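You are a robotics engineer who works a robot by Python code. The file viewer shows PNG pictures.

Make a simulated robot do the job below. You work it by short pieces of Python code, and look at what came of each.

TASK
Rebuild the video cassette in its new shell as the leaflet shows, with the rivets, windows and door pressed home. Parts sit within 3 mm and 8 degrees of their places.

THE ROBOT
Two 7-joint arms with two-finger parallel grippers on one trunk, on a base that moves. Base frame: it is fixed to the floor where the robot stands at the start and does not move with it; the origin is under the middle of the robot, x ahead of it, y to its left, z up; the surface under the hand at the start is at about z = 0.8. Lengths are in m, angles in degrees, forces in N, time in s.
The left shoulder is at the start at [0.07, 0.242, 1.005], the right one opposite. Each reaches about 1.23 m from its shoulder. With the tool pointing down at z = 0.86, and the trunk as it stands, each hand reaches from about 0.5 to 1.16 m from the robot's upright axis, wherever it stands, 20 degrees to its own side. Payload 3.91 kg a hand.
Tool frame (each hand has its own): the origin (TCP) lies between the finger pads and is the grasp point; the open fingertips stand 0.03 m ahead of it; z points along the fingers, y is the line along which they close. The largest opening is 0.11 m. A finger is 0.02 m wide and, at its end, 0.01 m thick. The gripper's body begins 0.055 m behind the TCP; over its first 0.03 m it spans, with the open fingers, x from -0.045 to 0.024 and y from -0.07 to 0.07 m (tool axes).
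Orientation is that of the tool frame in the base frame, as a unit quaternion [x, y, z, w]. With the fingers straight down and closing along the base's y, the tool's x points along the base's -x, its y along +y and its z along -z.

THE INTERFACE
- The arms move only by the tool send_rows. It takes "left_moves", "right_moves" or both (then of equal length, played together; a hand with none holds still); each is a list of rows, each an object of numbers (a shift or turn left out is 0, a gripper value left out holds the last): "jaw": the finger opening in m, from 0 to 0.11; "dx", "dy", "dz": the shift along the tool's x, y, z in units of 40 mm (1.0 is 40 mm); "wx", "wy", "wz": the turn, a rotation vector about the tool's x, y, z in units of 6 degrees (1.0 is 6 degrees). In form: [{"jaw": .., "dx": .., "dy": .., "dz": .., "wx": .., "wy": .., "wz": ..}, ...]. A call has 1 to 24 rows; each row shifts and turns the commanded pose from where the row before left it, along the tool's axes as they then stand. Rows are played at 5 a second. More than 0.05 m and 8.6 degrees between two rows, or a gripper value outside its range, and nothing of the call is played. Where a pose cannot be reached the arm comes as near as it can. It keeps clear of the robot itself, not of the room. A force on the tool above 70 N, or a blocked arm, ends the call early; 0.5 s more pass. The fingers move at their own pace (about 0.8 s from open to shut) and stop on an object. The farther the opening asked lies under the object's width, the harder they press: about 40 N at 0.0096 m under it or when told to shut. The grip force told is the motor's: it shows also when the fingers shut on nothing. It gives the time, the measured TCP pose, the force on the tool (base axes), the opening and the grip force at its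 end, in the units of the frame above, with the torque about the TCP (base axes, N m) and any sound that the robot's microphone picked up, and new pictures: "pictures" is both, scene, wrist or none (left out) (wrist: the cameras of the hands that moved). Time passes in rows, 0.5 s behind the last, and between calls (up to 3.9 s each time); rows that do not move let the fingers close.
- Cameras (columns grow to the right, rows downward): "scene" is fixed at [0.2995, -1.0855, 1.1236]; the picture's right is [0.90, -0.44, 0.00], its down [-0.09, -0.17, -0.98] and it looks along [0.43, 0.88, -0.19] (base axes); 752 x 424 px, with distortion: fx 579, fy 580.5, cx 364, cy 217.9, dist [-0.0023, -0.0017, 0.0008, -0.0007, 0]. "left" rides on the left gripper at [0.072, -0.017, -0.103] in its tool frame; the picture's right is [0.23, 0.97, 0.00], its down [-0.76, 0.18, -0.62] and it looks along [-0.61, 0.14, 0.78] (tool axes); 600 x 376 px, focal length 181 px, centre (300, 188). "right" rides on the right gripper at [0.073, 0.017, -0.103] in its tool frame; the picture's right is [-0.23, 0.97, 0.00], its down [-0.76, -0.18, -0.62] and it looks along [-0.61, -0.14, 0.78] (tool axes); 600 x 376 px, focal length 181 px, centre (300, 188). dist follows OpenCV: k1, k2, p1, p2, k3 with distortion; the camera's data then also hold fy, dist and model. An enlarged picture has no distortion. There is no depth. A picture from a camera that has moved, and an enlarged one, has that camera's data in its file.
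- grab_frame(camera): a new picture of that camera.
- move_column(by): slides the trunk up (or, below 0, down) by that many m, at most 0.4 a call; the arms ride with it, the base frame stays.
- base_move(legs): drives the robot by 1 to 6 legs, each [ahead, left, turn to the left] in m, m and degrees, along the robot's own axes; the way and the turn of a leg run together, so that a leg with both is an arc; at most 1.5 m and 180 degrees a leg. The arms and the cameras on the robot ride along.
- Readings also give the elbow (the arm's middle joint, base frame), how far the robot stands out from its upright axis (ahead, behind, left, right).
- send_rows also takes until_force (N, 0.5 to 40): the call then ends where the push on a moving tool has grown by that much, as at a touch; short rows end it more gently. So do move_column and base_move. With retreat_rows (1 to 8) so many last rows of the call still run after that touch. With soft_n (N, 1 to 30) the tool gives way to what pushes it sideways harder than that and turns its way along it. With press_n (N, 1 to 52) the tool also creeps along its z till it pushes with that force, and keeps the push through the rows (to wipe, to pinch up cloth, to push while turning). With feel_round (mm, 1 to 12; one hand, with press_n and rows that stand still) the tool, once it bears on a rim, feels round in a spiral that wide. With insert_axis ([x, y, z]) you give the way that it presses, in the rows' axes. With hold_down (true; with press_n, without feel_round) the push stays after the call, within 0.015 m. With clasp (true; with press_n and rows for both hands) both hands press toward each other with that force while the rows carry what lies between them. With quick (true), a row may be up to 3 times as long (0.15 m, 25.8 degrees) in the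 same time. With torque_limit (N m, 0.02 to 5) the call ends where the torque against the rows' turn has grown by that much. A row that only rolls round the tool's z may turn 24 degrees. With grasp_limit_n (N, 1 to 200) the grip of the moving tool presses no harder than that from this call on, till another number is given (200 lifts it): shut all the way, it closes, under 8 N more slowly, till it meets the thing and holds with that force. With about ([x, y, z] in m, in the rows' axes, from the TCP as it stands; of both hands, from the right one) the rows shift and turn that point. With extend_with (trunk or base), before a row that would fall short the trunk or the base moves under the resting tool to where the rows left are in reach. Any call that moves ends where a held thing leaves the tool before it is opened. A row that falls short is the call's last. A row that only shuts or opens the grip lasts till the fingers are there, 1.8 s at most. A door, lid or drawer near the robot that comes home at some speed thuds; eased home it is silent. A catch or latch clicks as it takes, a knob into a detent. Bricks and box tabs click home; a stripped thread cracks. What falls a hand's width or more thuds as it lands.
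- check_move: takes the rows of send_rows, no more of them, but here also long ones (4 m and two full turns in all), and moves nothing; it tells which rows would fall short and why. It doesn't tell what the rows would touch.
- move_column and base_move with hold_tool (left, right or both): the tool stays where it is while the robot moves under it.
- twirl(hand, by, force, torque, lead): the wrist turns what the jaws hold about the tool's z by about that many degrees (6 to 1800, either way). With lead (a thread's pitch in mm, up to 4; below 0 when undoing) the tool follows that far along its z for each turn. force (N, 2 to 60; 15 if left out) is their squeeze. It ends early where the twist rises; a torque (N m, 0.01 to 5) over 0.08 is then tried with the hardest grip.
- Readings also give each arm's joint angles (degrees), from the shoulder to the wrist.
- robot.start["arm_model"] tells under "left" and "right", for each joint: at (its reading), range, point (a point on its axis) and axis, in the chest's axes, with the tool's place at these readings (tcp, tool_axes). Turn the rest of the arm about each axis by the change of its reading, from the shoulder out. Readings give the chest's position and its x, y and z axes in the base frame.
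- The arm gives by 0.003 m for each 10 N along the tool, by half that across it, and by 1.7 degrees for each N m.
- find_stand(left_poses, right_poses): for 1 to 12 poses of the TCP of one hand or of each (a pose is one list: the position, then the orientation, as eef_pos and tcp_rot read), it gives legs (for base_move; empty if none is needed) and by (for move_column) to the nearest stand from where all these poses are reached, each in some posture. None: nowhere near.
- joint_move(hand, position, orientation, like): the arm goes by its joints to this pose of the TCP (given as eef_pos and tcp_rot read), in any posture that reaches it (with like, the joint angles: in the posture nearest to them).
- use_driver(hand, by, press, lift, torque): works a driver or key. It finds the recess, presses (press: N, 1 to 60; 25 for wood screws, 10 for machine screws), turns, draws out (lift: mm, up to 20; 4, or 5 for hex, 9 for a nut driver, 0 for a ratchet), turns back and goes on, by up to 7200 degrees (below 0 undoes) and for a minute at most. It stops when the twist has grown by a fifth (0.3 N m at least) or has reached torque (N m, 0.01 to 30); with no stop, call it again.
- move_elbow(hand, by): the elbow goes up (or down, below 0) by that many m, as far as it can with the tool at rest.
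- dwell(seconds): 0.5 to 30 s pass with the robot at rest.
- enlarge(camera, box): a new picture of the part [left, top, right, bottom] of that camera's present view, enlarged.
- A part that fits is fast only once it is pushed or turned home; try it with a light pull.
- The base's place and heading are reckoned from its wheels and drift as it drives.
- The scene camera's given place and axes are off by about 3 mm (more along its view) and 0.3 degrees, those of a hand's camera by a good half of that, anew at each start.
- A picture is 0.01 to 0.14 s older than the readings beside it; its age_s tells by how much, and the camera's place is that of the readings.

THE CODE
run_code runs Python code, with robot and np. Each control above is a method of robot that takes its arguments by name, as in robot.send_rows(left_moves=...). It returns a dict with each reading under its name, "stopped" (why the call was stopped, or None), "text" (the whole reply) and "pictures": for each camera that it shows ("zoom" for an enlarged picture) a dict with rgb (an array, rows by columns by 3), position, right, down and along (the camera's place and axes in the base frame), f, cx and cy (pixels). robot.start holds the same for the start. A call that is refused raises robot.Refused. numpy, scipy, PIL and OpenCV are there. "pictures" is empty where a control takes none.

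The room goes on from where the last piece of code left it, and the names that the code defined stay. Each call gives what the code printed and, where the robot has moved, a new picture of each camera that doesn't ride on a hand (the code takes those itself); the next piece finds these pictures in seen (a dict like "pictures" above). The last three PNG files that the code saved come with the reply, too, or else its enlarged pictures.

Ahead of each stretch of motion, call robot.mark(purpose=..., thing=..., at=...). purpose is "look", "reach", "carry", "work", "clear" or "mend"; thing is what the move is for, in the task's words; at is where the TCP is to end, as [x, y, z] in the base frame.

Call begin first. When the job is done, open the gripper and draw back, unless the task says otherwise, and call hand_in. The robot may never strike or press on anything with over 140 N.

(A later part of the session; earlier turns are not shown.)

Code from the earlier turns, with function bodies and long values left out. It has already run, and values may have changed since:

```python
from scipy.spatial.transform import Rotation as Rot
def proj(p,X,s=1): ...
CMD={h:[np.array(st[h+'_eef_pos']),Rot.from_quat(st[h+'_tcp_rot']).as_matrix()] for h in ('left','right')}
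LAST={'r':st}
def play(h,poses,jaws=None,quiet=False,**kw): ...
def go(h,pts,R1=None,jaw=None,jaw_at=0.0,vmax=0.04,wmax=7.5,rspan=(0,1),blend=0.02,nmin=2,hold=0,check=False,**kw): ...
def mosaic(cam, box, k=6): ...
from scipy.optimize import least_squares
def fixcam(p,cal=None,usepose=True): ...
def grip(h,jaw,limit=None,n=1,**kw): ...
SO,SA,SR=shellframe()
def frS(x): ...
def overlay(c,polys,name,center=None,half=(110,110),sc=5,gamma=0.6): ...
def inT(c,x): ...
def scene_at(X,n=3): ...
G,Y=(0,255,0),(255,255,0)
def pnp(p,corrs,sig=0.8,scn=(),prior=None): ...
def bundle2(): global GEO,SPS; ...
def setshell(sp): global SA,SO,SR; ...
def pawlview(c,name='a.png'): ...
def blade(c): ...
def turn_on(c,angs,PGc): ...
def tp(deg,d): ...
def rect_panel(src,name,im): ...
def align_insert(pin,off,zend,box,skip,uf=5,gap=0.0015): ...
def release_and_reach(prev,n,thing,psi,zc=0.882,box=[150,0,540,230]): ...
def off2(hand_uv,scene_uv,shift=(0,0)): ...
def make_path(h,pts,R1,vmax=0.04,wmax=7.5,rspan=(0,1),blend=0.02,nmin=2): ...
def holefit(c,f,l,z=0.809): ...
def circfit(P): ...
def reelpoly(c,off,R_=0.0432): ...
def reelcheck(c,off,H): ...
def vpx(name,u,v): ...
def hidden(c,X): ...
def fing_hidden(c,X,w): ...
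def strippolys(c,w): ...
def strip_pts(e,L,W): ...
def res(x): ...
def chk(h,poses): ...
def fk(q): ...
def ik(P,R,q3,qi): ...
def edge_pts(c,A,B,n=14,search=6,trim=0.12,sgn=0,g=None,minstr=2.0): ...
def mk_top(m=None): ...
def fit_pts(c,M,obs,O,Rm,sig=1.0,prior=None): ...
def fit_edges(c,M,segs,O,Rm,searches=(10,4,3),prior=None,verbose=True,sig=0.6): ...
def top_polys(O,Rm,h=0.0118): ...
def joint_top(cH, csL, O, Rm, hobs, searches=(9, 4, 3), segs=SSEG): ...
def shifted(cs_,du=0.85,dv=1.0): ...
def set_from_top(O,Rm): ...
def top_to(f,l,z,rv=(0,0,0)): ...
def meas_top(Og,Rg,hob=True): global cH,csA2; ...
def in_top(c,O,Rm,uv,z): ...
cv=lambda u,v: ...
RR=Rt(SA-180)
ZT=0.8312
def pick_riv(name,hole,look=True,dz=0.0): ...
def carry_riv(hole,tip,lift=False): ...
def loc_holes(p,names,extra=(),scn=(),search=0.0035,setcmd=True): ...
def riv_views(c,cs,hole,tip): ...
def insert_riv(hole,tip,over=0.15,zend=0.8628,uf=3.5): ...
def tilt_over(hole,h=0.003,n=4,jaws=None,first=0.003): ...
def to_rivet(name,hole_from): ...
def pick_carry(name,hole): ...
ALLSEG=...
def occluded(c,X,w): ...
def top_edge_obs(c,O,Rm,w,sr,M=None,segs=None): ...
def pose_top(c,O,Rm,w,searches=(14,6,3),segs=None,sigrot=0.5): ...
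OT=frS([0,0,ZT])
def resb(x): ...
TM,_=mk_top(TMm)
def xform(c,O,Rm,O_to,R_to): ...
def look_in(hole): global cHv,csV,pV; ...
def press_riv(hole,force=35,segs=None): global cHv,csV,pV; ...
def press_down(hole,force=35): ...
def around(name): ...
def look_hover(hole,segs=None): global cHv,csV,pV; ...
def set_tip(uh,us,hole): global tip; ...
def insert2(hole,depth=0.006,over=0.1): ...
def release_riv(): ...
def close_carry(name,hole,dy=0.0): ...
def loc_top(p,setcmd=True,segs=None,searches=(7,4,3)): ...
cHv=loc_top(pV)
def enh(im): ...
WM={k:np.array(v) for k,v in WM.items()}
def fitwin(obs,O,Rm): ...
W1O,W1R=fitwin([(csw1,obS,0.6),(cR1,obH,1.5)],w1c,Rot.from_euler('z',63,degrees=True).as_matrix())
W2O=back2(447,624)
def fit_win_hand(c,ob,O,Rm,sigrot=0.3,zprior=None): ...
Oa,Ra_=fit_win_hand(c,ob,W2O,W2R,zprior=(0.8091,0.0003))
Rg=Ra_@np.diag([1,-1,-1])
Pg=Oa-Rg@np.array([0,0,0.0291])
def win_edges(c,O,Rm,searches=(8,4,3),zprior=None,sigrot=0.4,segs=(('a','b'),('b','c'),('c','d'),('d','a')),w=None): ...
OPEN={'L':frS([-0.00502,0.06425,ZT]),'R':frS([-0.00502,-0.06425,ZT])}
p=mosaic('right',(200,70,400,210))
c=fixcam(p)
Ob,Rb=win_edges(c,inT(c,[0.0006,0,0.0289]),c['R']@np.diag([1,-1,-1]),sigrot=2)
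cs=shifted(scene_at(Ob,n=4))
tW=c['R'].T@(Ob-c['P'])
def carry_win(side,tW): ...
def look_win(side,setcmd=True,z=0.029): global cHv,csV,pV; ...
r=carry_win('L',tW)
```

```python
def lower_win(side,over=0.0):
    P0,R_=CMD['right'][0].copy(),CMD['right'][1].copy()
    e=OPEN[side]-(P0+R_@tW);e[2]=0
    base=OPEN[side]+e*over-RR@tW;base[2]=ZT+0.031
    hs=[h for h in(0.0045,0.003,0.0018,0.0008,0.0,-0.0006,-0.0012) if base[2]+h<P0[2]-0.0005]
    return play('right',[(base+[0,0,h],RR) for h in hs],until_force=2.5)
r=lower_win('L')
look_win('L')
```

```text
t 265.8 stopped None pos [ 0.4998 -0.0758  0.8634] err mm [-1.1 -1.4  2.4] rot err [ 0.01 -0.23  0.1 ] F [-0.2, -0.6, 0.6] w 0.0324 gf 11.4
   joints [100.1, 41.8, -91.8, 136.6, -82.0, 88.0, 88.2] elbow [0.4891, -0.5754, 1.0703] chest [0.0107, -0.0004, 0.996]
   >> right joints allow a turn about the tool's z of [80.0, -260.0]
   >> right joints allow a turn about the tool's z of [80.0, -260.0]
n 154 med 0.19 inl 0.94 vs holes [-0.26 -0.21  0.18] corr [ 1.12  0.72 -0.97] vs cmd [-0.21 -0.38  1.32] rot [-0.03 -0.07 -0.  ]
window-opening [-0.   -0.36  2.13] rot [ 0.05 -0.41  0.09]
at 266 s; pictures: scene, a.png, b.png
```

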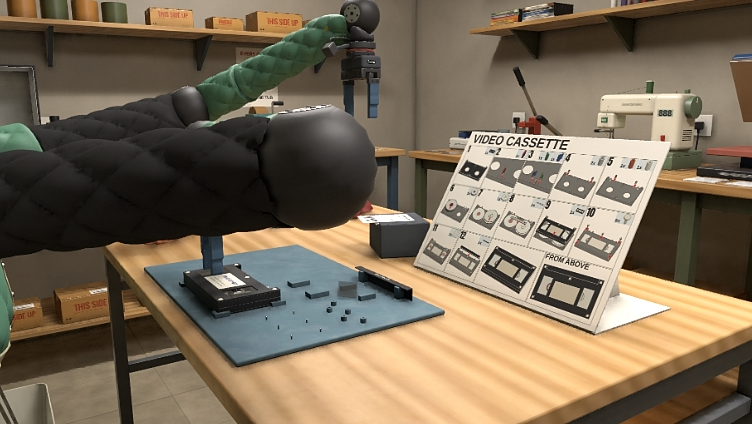

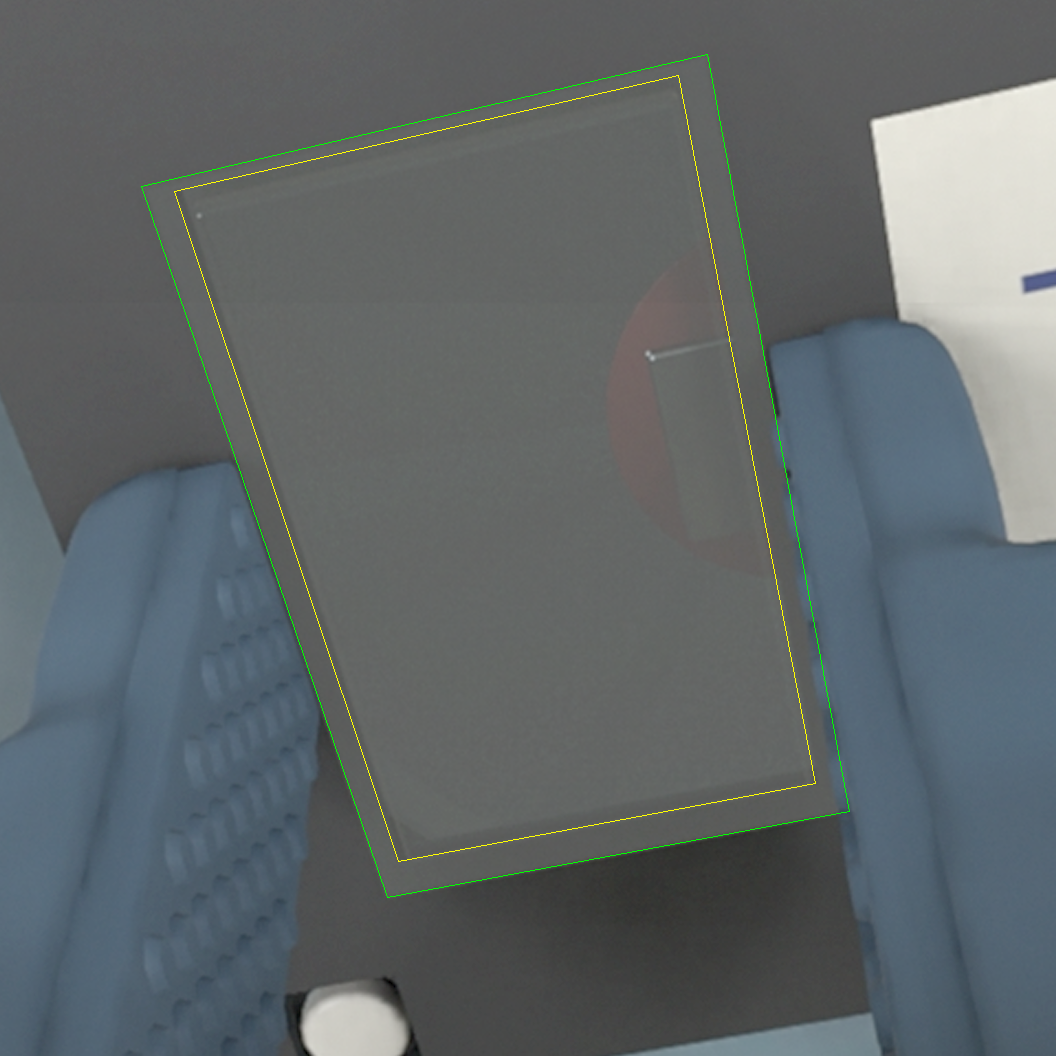

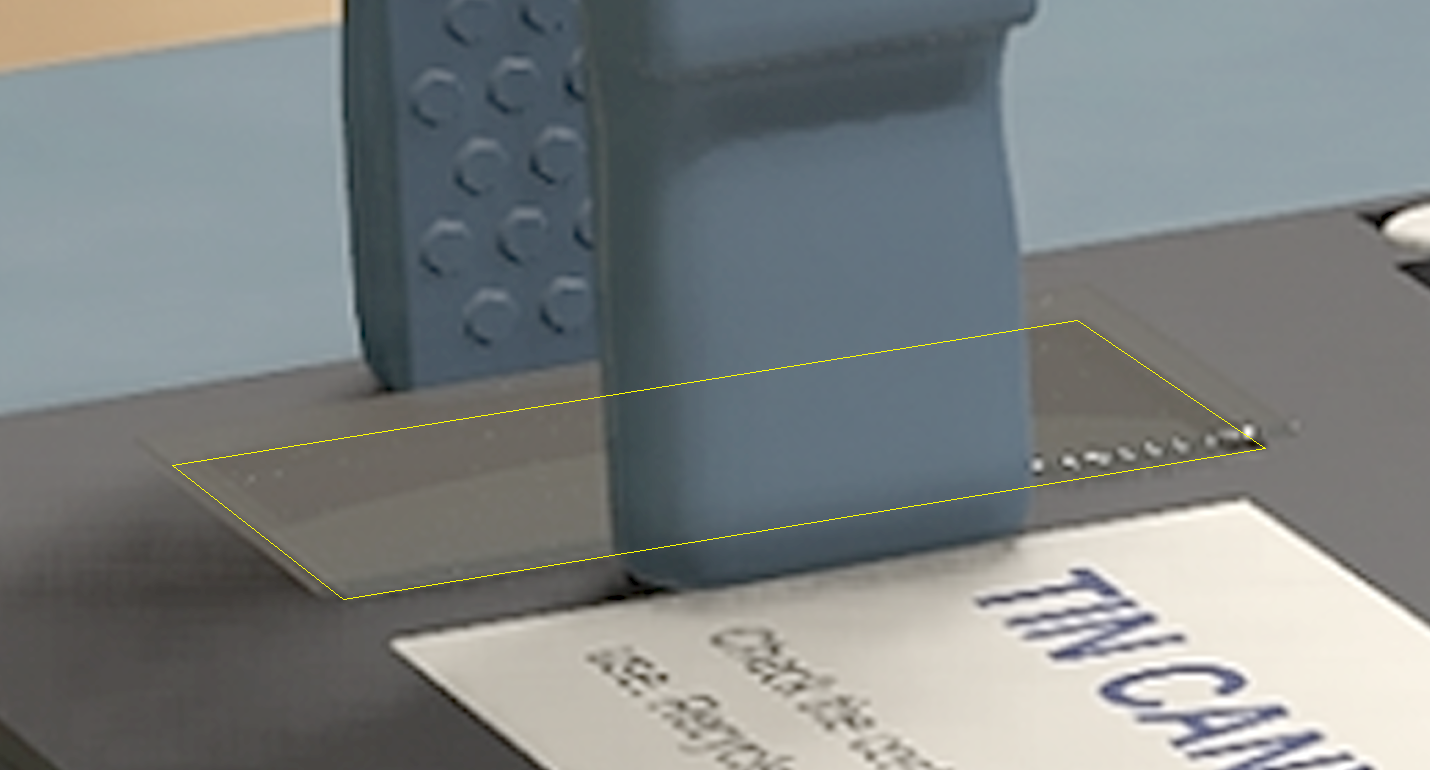

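```python
def release_win():
    P0,R_=CMD['right'][0].copy(),CMD['right'][1].copy()
    robot.mark(purpose='clear',thing='window',at=(P0+[0,0,0.005]).round(4).tolist())
    return play('right',[(P0,R_),(P0+[0,0,0.0005],R_),(P0+[0,0,0.002],R_),(P0+[0,0,0.005],R_)],[0.038]*4,grasp_limit_n=200)
def check_win(side):
    global cHv,csV,pV
    pV=mosaic('right',(60,20,560,240))
    segs=[s_ for s_ in ALLSEG if not (s_[0][0]=='w' and s_[0][-1]==('m' if side=='L' else 'p'))]
    cHv=loc_top(pV,segs=segs)
    Wc=OPEN[side]+[0,0,0.0005]
    cr_=[(np.array([Wc+SR@WM[q]]),G) for q in 'abcd']
    overlay(cHv,cr_,'a.png',center=proj(cHv,Wc),half=(240,240),sc=2.2,gamma=0.6)
    csV=shifted(scene_at(OPEN[side],n=6))
    overlay(csV,cr_,'b.png',center=proj(csV,OPEN[side]+[0,0,0.004]),half=(130,70),sc=5.5)
r=release_win();check_win('L')
```

```text
t 267.2 stopped None pos [ 0.501  -0.0742  0.8676] err mm [0.3 0.6 0.3] rot err [0.03 0.3  0.01] F [-0.8, -0.2, 0.3] w 0.0382 gf 0.1
   joints [100.3, 41.9, -91.4, 136.4, -81.3, 88.1, 87.9] elbow [0.4899, -0.5746, 1.0742] chest [0.0107, -0.0004, 0.996]
   >> right joints allow a turn about the tool's z of [80.0, -260.0]
   >> right joints allow a turn about the tool's z of [80.0, -260.0]
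n 157 med 0.17 inl 0.92 vs holes [-0.13  0.45  0.25] corr [-0.44  2.35  0.67] vs cmd [ 0.34  0.42 -0.96] rot [ 0.04  0.09 -0.02]
at 267 s; pictures: scene, a.png, b.png
```

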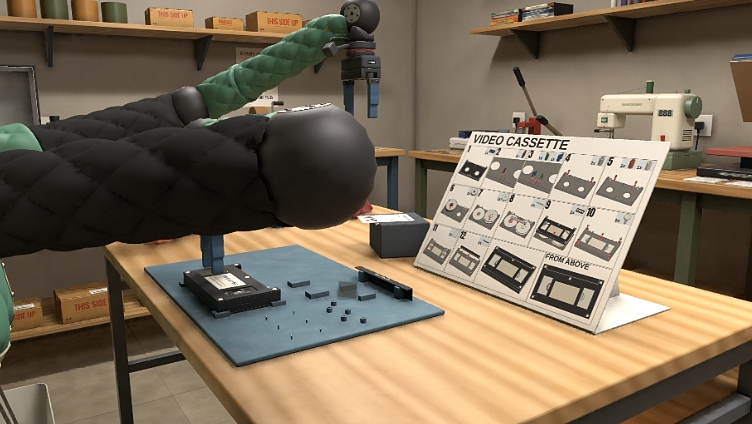

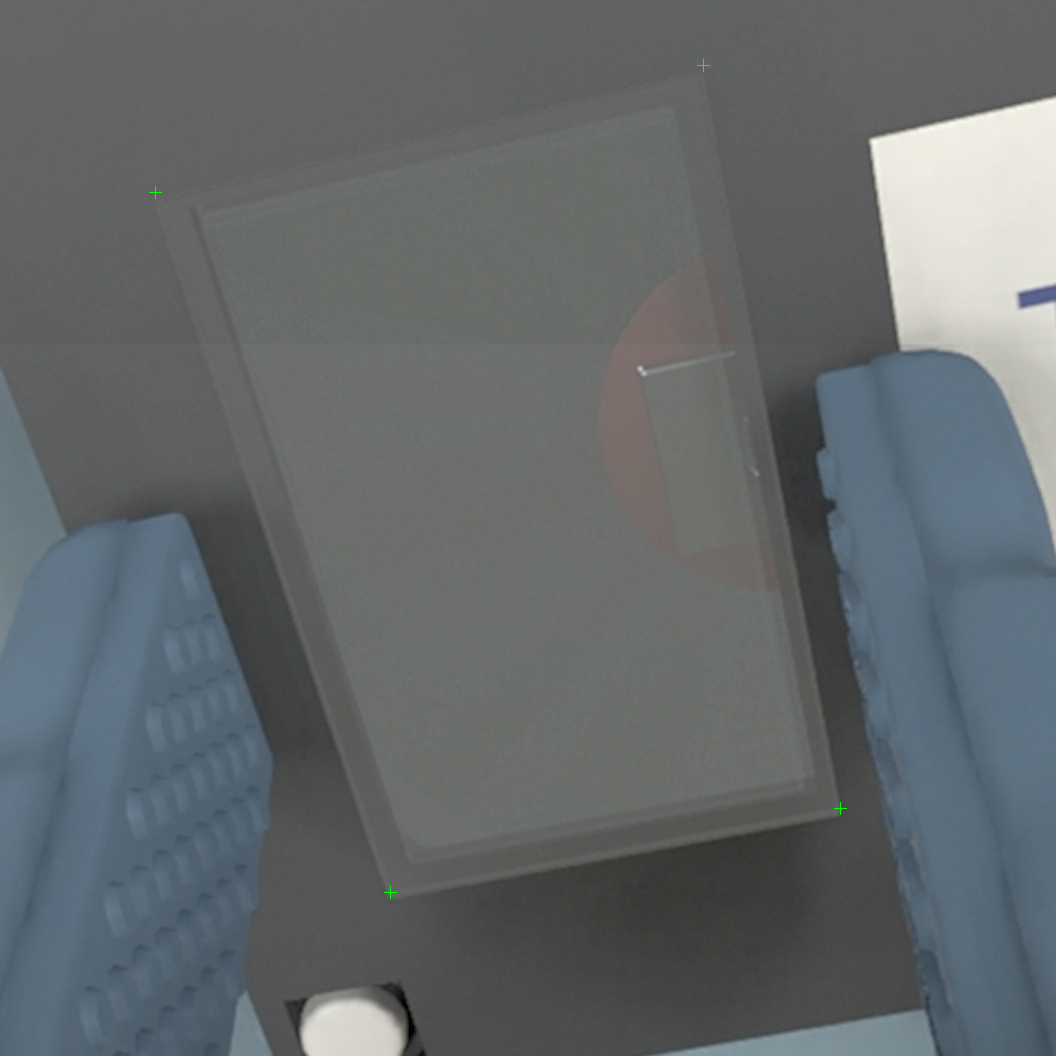

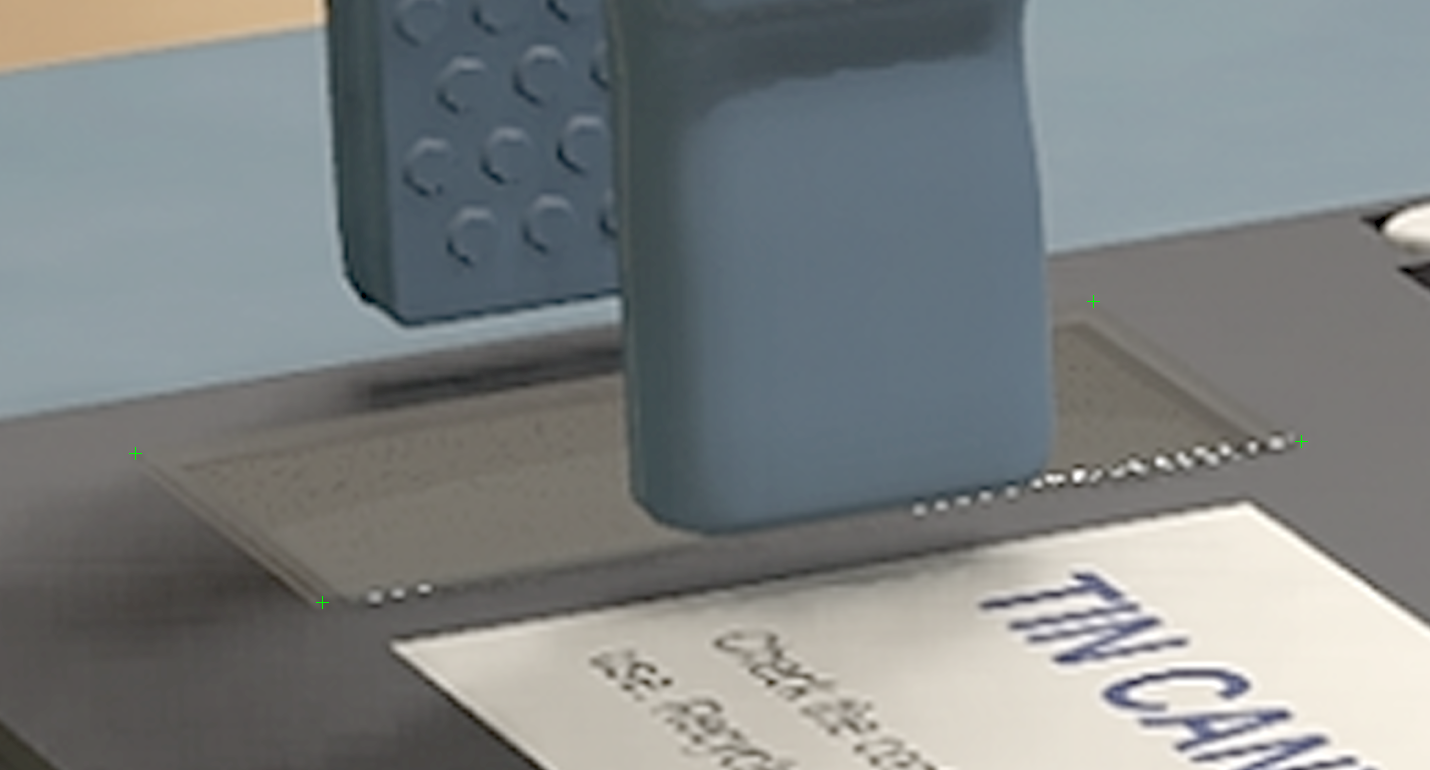

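```python
def press_win(side,force=28):
    Pt=OPEN[side]+[0,0,0.0005+0.031]
    robot.mark(purpose='work',thing='window',at=Pt.round(4).tolist())
    play('right',[(Pt+[0,0,0.0035],RR),(Pt+[0,0,0.003],RR)],[0.0,0.0],quiet=True)
    r=play('right',[(Pt+[0,0,z],RR) for z in(0.0005,-0.002,-0.0045,-0.007,-0.0095,-0.0115,-0.0135,-0.015)],until_force=force)
    print('heard',r.get('heard'));return r
r=press_win('L')
check_win('L')
```

```text
t 269.7 stopped stopped in row 7 (right hand): the force on the tool changed by as much as was asked; the commanded pose now lies on the row's line, as far along as the tool got pos [ 0.5018 -0.0748  0.8644] err mm [0. 0. 0.] rot err [-0.12  0.11  0.1 ] F [2.4, 0.4, 3.1] w 0.0 gf 29.4
   joints [99.9, 41.8, -91.4, 136.2, -81.6, 88.4, 87.9] elbow [0.4914, -0.5754, 1.069] chest [0.0107, -0.0004, 0.9958]
   >> right joints allow a turn about the tool's z of [80.0, -260.0]
   >> heard snap
   >> right joints allow a turn about the tool's z of [80.0, -260.0]
heard snap
n 178 med 0.19 inl 0.93 vs holes [0.14 0.63 0.17] corr [0.5  2.93 0.65] vs cmd [ 1.1   0.98 -1.19] rot [-0.   -0.01 -0.08]
at 270 s; pictures: scene, a.png, b.png
```

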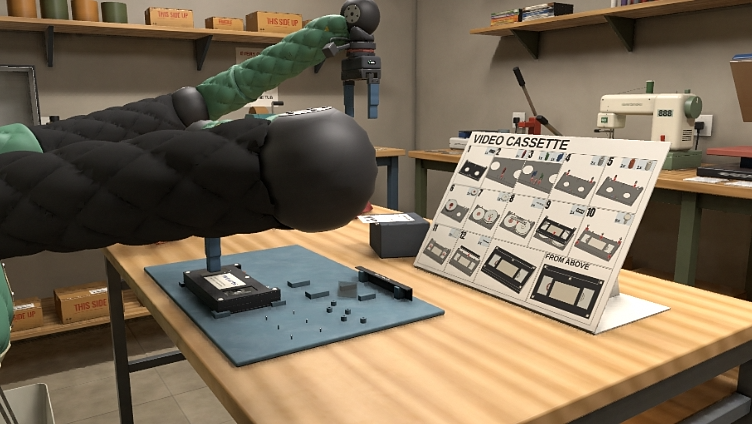

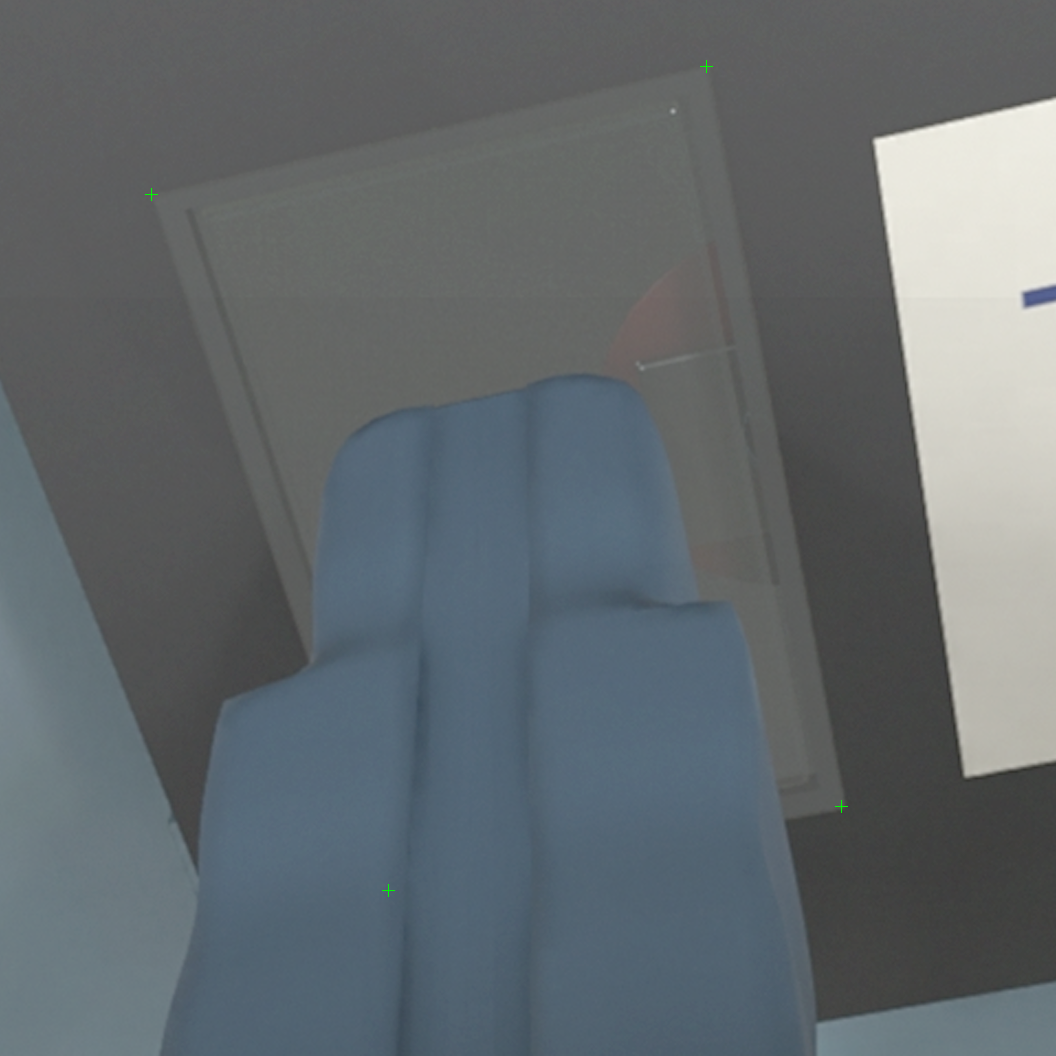

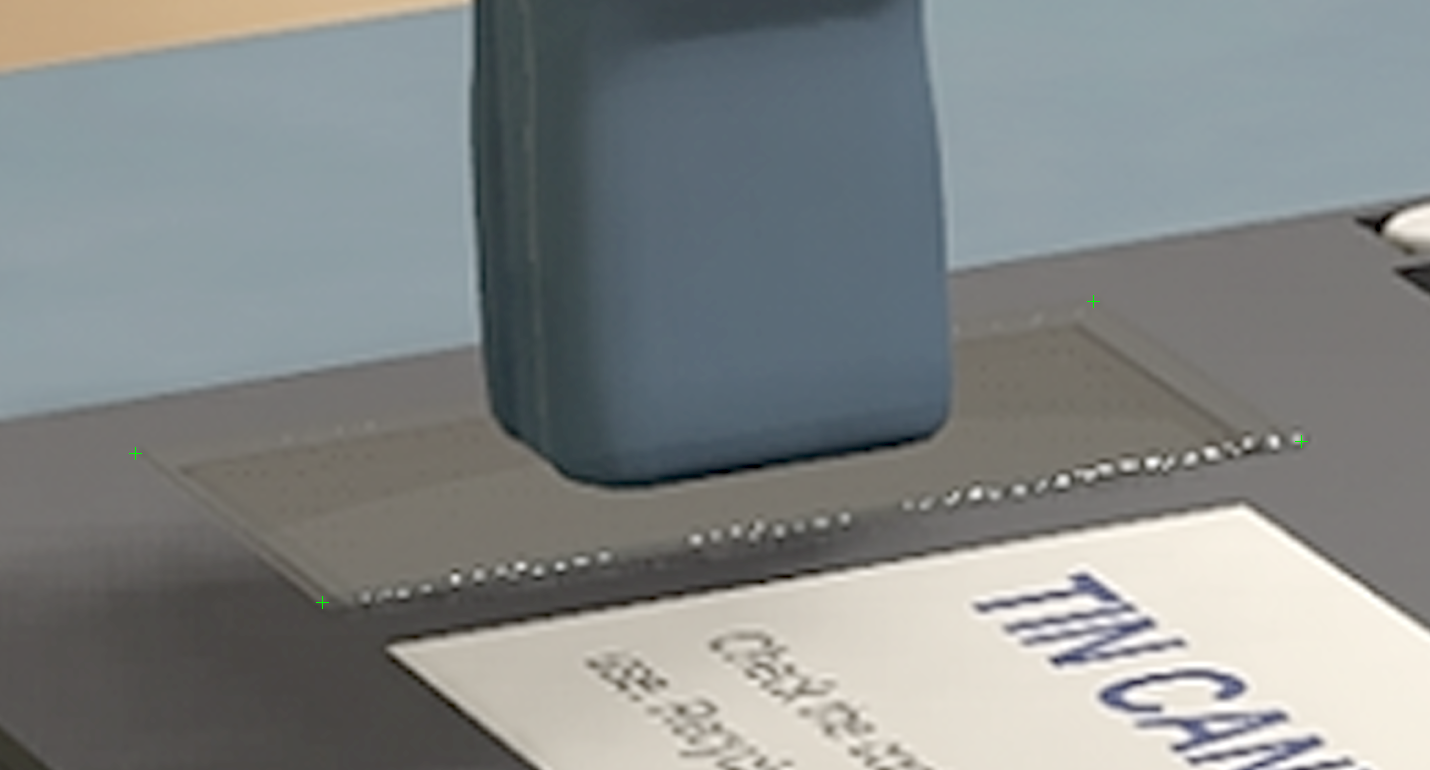

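```python
P0=CMD['right'][0].copy()
Rg=W1R@np.diag([1,-1,-1]);tg=np.array([-0.0035,0,0.0291]);Pg=W1O-Rg@tg;nW=W1R[:,2]
robot.mark(purpose='reach',thing='window',at=Pg.round(4).tolist())
d=Pg-P0;d[2]=0;u=d/np.linalg.norm(d)
pts_=[P0+u*0.006+[0,0,0.016],P0+u*0.12+[0,0,0.018],Pg+nW*0.03-u*0.008,Pg+nW*0.007]
r=go('right',pts_,Rg,jaw=0.041,jaw_at=0.1,vmax=0.03,blend=0.015,hold=1,rspan=(0.08,0.85))
p=mosaic('right',(170,40,430,230));pW=p;c=fixcam(p)
overlay(c,[(W1O+np.array([WM[k] for k in 'abcda'])@W1R.T,G)],'a.png',center=proj(c,W1O),half=(300,300),sc=1.8,gamma=0.8)
cs=shifted(scene_at(W1O+[0,0,0.01],n=4))
w=r['right_grip_width']
polys=[(inT(c,[[sx*0.0096,sy*(w/2+0.0005),0.030]]),Y) for sx in(-1,1) for sy in(-1,1)]+[(W1O+np.array([WM[k] for k in 'abcda'])@W1R.T,G)]
overlay(cs,polys,'b.png',center=proj(cs,W1O+[0,0,0.005]),half=(150,90),sc=4.5)
```

```text
t 273.7 stopped None pos [ 0.6945 -0.2357  0.8496] err mm [ 0.  -2.9 -1. ] rot err [-0.14  0.04 -0.27] F [0.3, -0.6, 0.1] w 0.0417 gf 0.0
   joints [90.2, 57.3, -85.7, 115.4, -81.0, 84.2, -5.5] elbow [0.3919, -0.6786, 1.0091] chest [0.0105, -0.0007, 1.0043]
   >> right joints allow a turn about the tool's z of [180.0, -160.0]
   >> right joints allow a turn about the tool's z of [180.0, -160.0]
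at 274 s; pictures: scene, a.png, b.png
```

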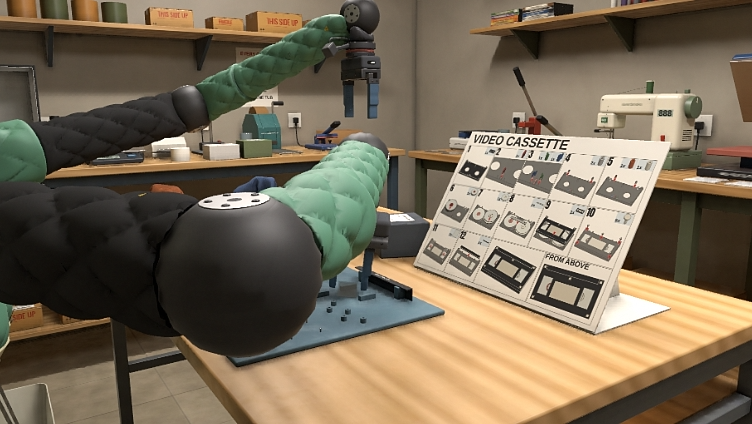

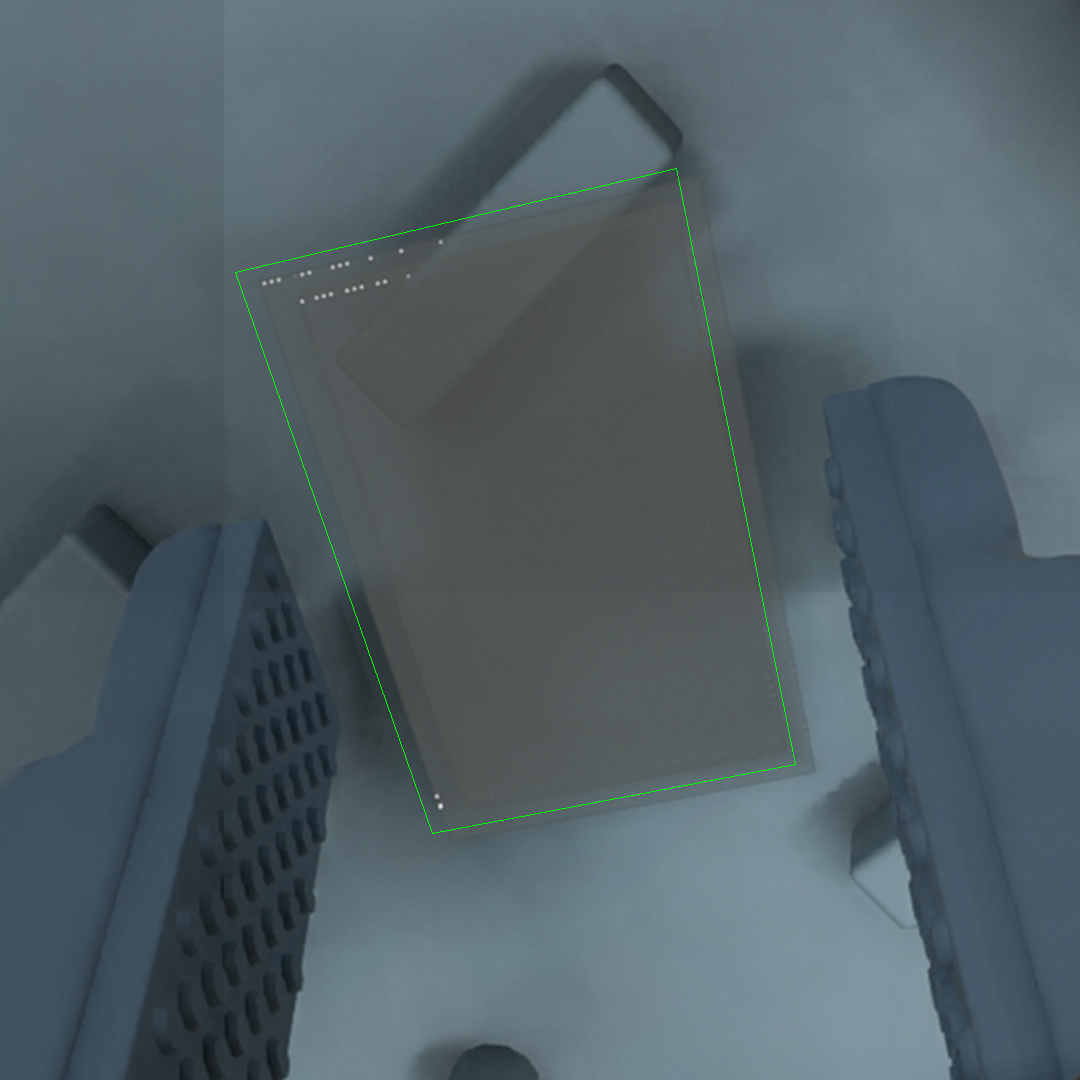

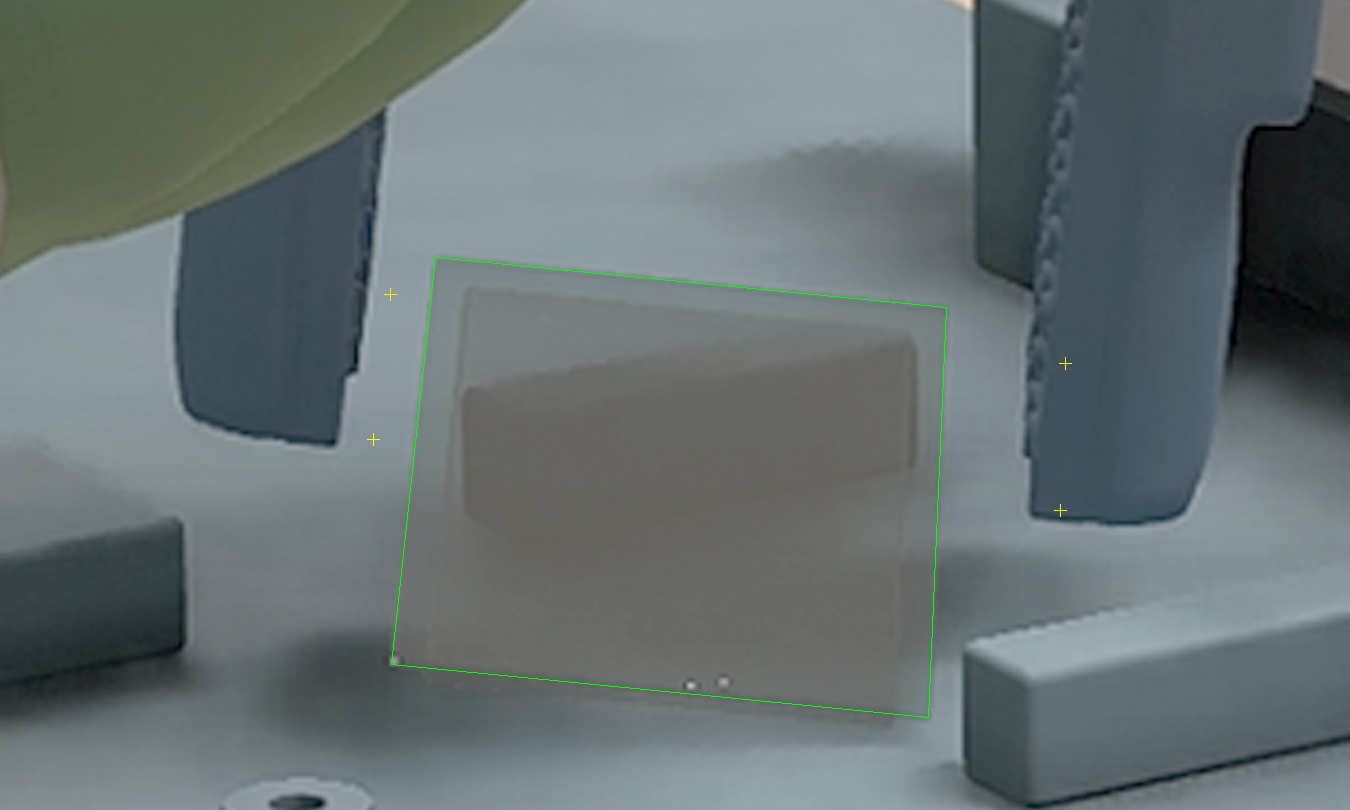

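```python
ob={'b':vpx('a.png',256,283),'c':vpx('a.png',698,178),'d':vpx('a.png',816,771),'a':vpx('a.png',452,841)}
scn=[(cs,np.array([-0.0096,-(w/2+0.0005),0.030]),vpx('b.png',338,446)),(cs,np.array([-0.0096,(w/2+0.0005),0.030]),vpx('b.png',1032,517))]
c=pnp(pW,[(W1O+W1R@WM[k],uv) for k,uv in ob.items()],scn=scn)
print('window in tool',(c['R'].T@(W1O-c['P'])*1000).round(2),Rot.from_matrix(c['R'].T@Rg).as_rotvec(degrees=True).round(2))
CMD['right']=[c['P'].copy(),c['R'].copy()]
tg=np.array([-0.0035,0,0.029]);Pg=W1O-Rg@tg
r=play('right',[(Pg+nW*0.004,Rg),(Pg+nW*0.002,Rg),(Pg+nW*0.0005,Rg),(Pg,Rg),(Pg,Rg)],[0.041,0.037,0.037,0.037,0.037],until_force=3)
p=mosaic('right',(200,70,400,210));c=fixcam(p)
Ob,Rb=win_edges(c,inT(c,tg),c['R']@np.diag([1,-1,-1]),searches=(10,5,3))
overlay(c,[(Ob+np.array([WM[k] for k in 'abcda'])@Rb.T,G)],'a.png',center=proj(c,Ob),half=(260,260),sc=2,gamma=0.8)
cs=shifted(scene_at(W1O+[0,0,0.01],n=4));overlay(cs,[(W1O+np.array([WM[k] for k in 'abcda'])@W1R.T,G)],'b.png',center=proj(cs,W1O+[0,0,0.005]),half=(150,90),sc=4.5)
```

```text
pnp n 4 dP [-1.1   1.52 -0.63] sd [0.11 0.11 0.11] dR [-0.14  0.1  -0.19] res [-0.  -0.5  0.6 -0.9  0.2  0.7  0.   0.6  2.5 -0.2  0.4 -0.2]
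window in tool [-1.01 -0.77 34.81] [-0.1   0.18 -0.34]
t 274.8 stopped None pos [ 0.6931 -0.2312  0.8449] err mm [-1.2  0.1  1.2] rot err [-0.06  0.31  0.17] F [0.1, 0.1, -0.1] w 0.0372 gf 0.0
   joints [89.7, 56.9, -85.8, 115.4, -81.3, 83.8, -5.7] elbow [0.3948, -0.6752, 1.0049] chest [0.0106, -0.0006, 1.0043]
   >> right joints allow a turn about the tool's z of [180.0, -160.0]
   >> right joints allow a turn about the tool's z of [180.0, -160.0]
{'ab': (24, 0.5), 'bc': (23, 1.1), 'cd': (24, 0.1), 'da': (24, 0.1)}
window in tool [-3.37  0.55 28.5 ] rot [ 0.01 -0.11  0.27]
at 275 s; pictures: scene, a.png, b.png
```

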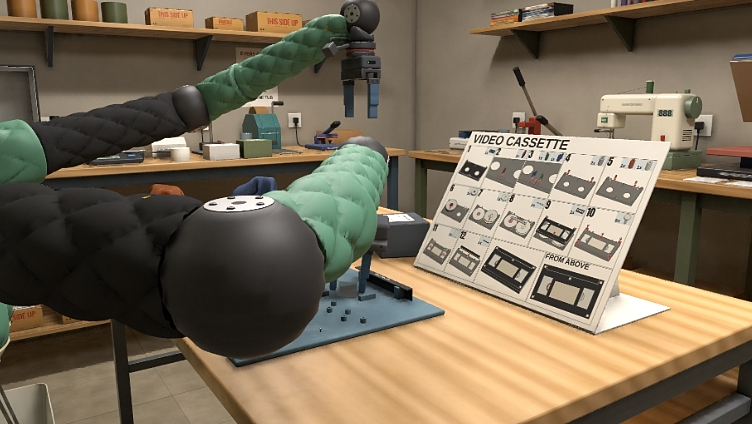

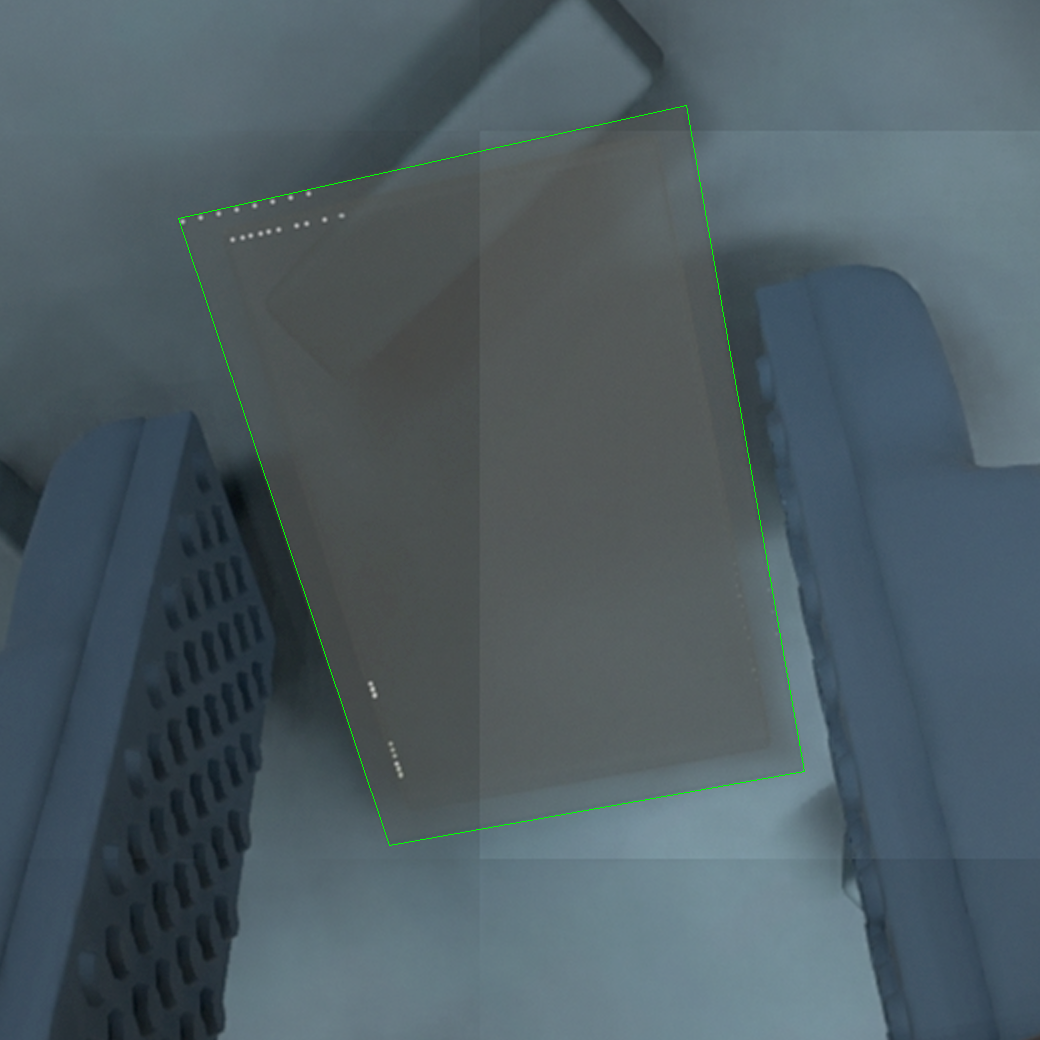

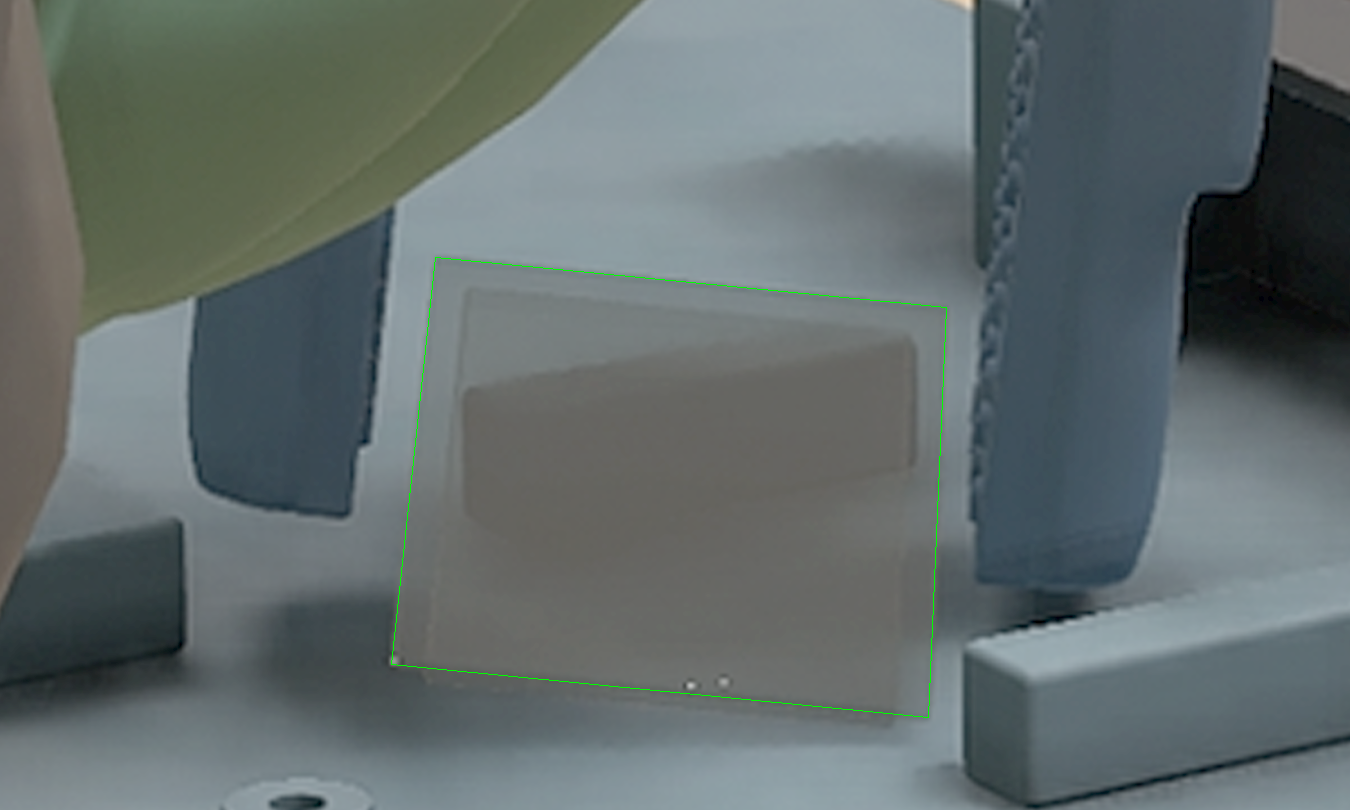

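```python
P0,R_=CMD['right'][0].copy(),CMD['right'][1].copy()
P1=P0+R_@np.array([0,0.0004,-0.0003])
r=play('right',[(P1,R_)]*4,[None,0.0,0.0,0.0],grasp_limit_n=12)
if 0.029<r['right_grip_width']<0.034:
    robot.mark(purpose='carry',thing='window',at=(OPEN['R']+[0,0,0.031]).round(4).tolist())
    r=play('right',[(P1+nW*d,R_) for d in(0.002,0.007,0.015,0.026)])
p=mosaic('right',(200,70,400,210));c=fixcam(p)
Ob,Rb=win_edges(c,inT(c,[-0.0034,0,0.0287]),c['R']@np.diag([1,-1,-1]),sigrot=2)
overlay(c,[(Ob+np.array([WM[k] for k in 'abcda'])@Rb.T,G)],'a.png',center=proj(c,Ob),half=(230,230),sc=2,gamma=0.8)
cs=shifted(scene_at(Ob,n=4))
overlay(cs,[(Ob+np.array([WM[k] for k in 'abcda'])@Rb.T,G)]+[(inT(c,[[sx*0.0096,sy*(0.0165),0.030]]),Y) for sx in(-1,1) for sy in(-1,1)],'b.png',center=proj(cs,Ob),half=(130,70),sc=5.5)
```

```text
t 276.3 stopped None pos [ 0.6938 -0.232   0.8456] err mm [-0.9 -0.4  1.7] rot err [0.06 0.1  0.31] F [0.0, -0.5, 0.9] w 0.0324 gf 10.7
   joints [89.8, 56.9, -85.8, 115.3, -81.3, 83.8, -5.7] elbow [0.3948, -0.6752, 1.0049] chest [0.0106, -0.0006, 1.0043]
   >> right joints allow a turn about the tool's z of [180.0, -160.0]
   >> right_mean force [-0.15, -0.26, 0.02]
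   >> right joints allow a turn about the tool's z of [180.0, -160.0]
t 277.6 stopped None pos [ 0.6933 -0.238   0.8707] err mm [-2.  -0.9  1.4] rot err [0.06 0.1  0.31] F [-0.3, -0.3, -0.2] w 0.0324 gf 11.5
   joints [91.0, 57.3, -84.5, 115.1, -79.7, 85.7, -6.0] elbow [0.3931, -0.6771, 1.0152] chest [0.0105, -0.0007, 1.0043]
   >> right joints allow a turn about the tool's z of [180.0, -160.0]
   >> right joints allow a turn about the tool's z of [180.0, -160.0]
{'ab': (12, 0.1), 'bc': (23, 0.8), 'cd': (4, 0.1), 'da': (23, 0.1)}
window in tool [-3.4  -0.09 28.42] rot [ 3.82 -0.44  0.32]
at 278 s; pictures: scene, a.png, b.png
```

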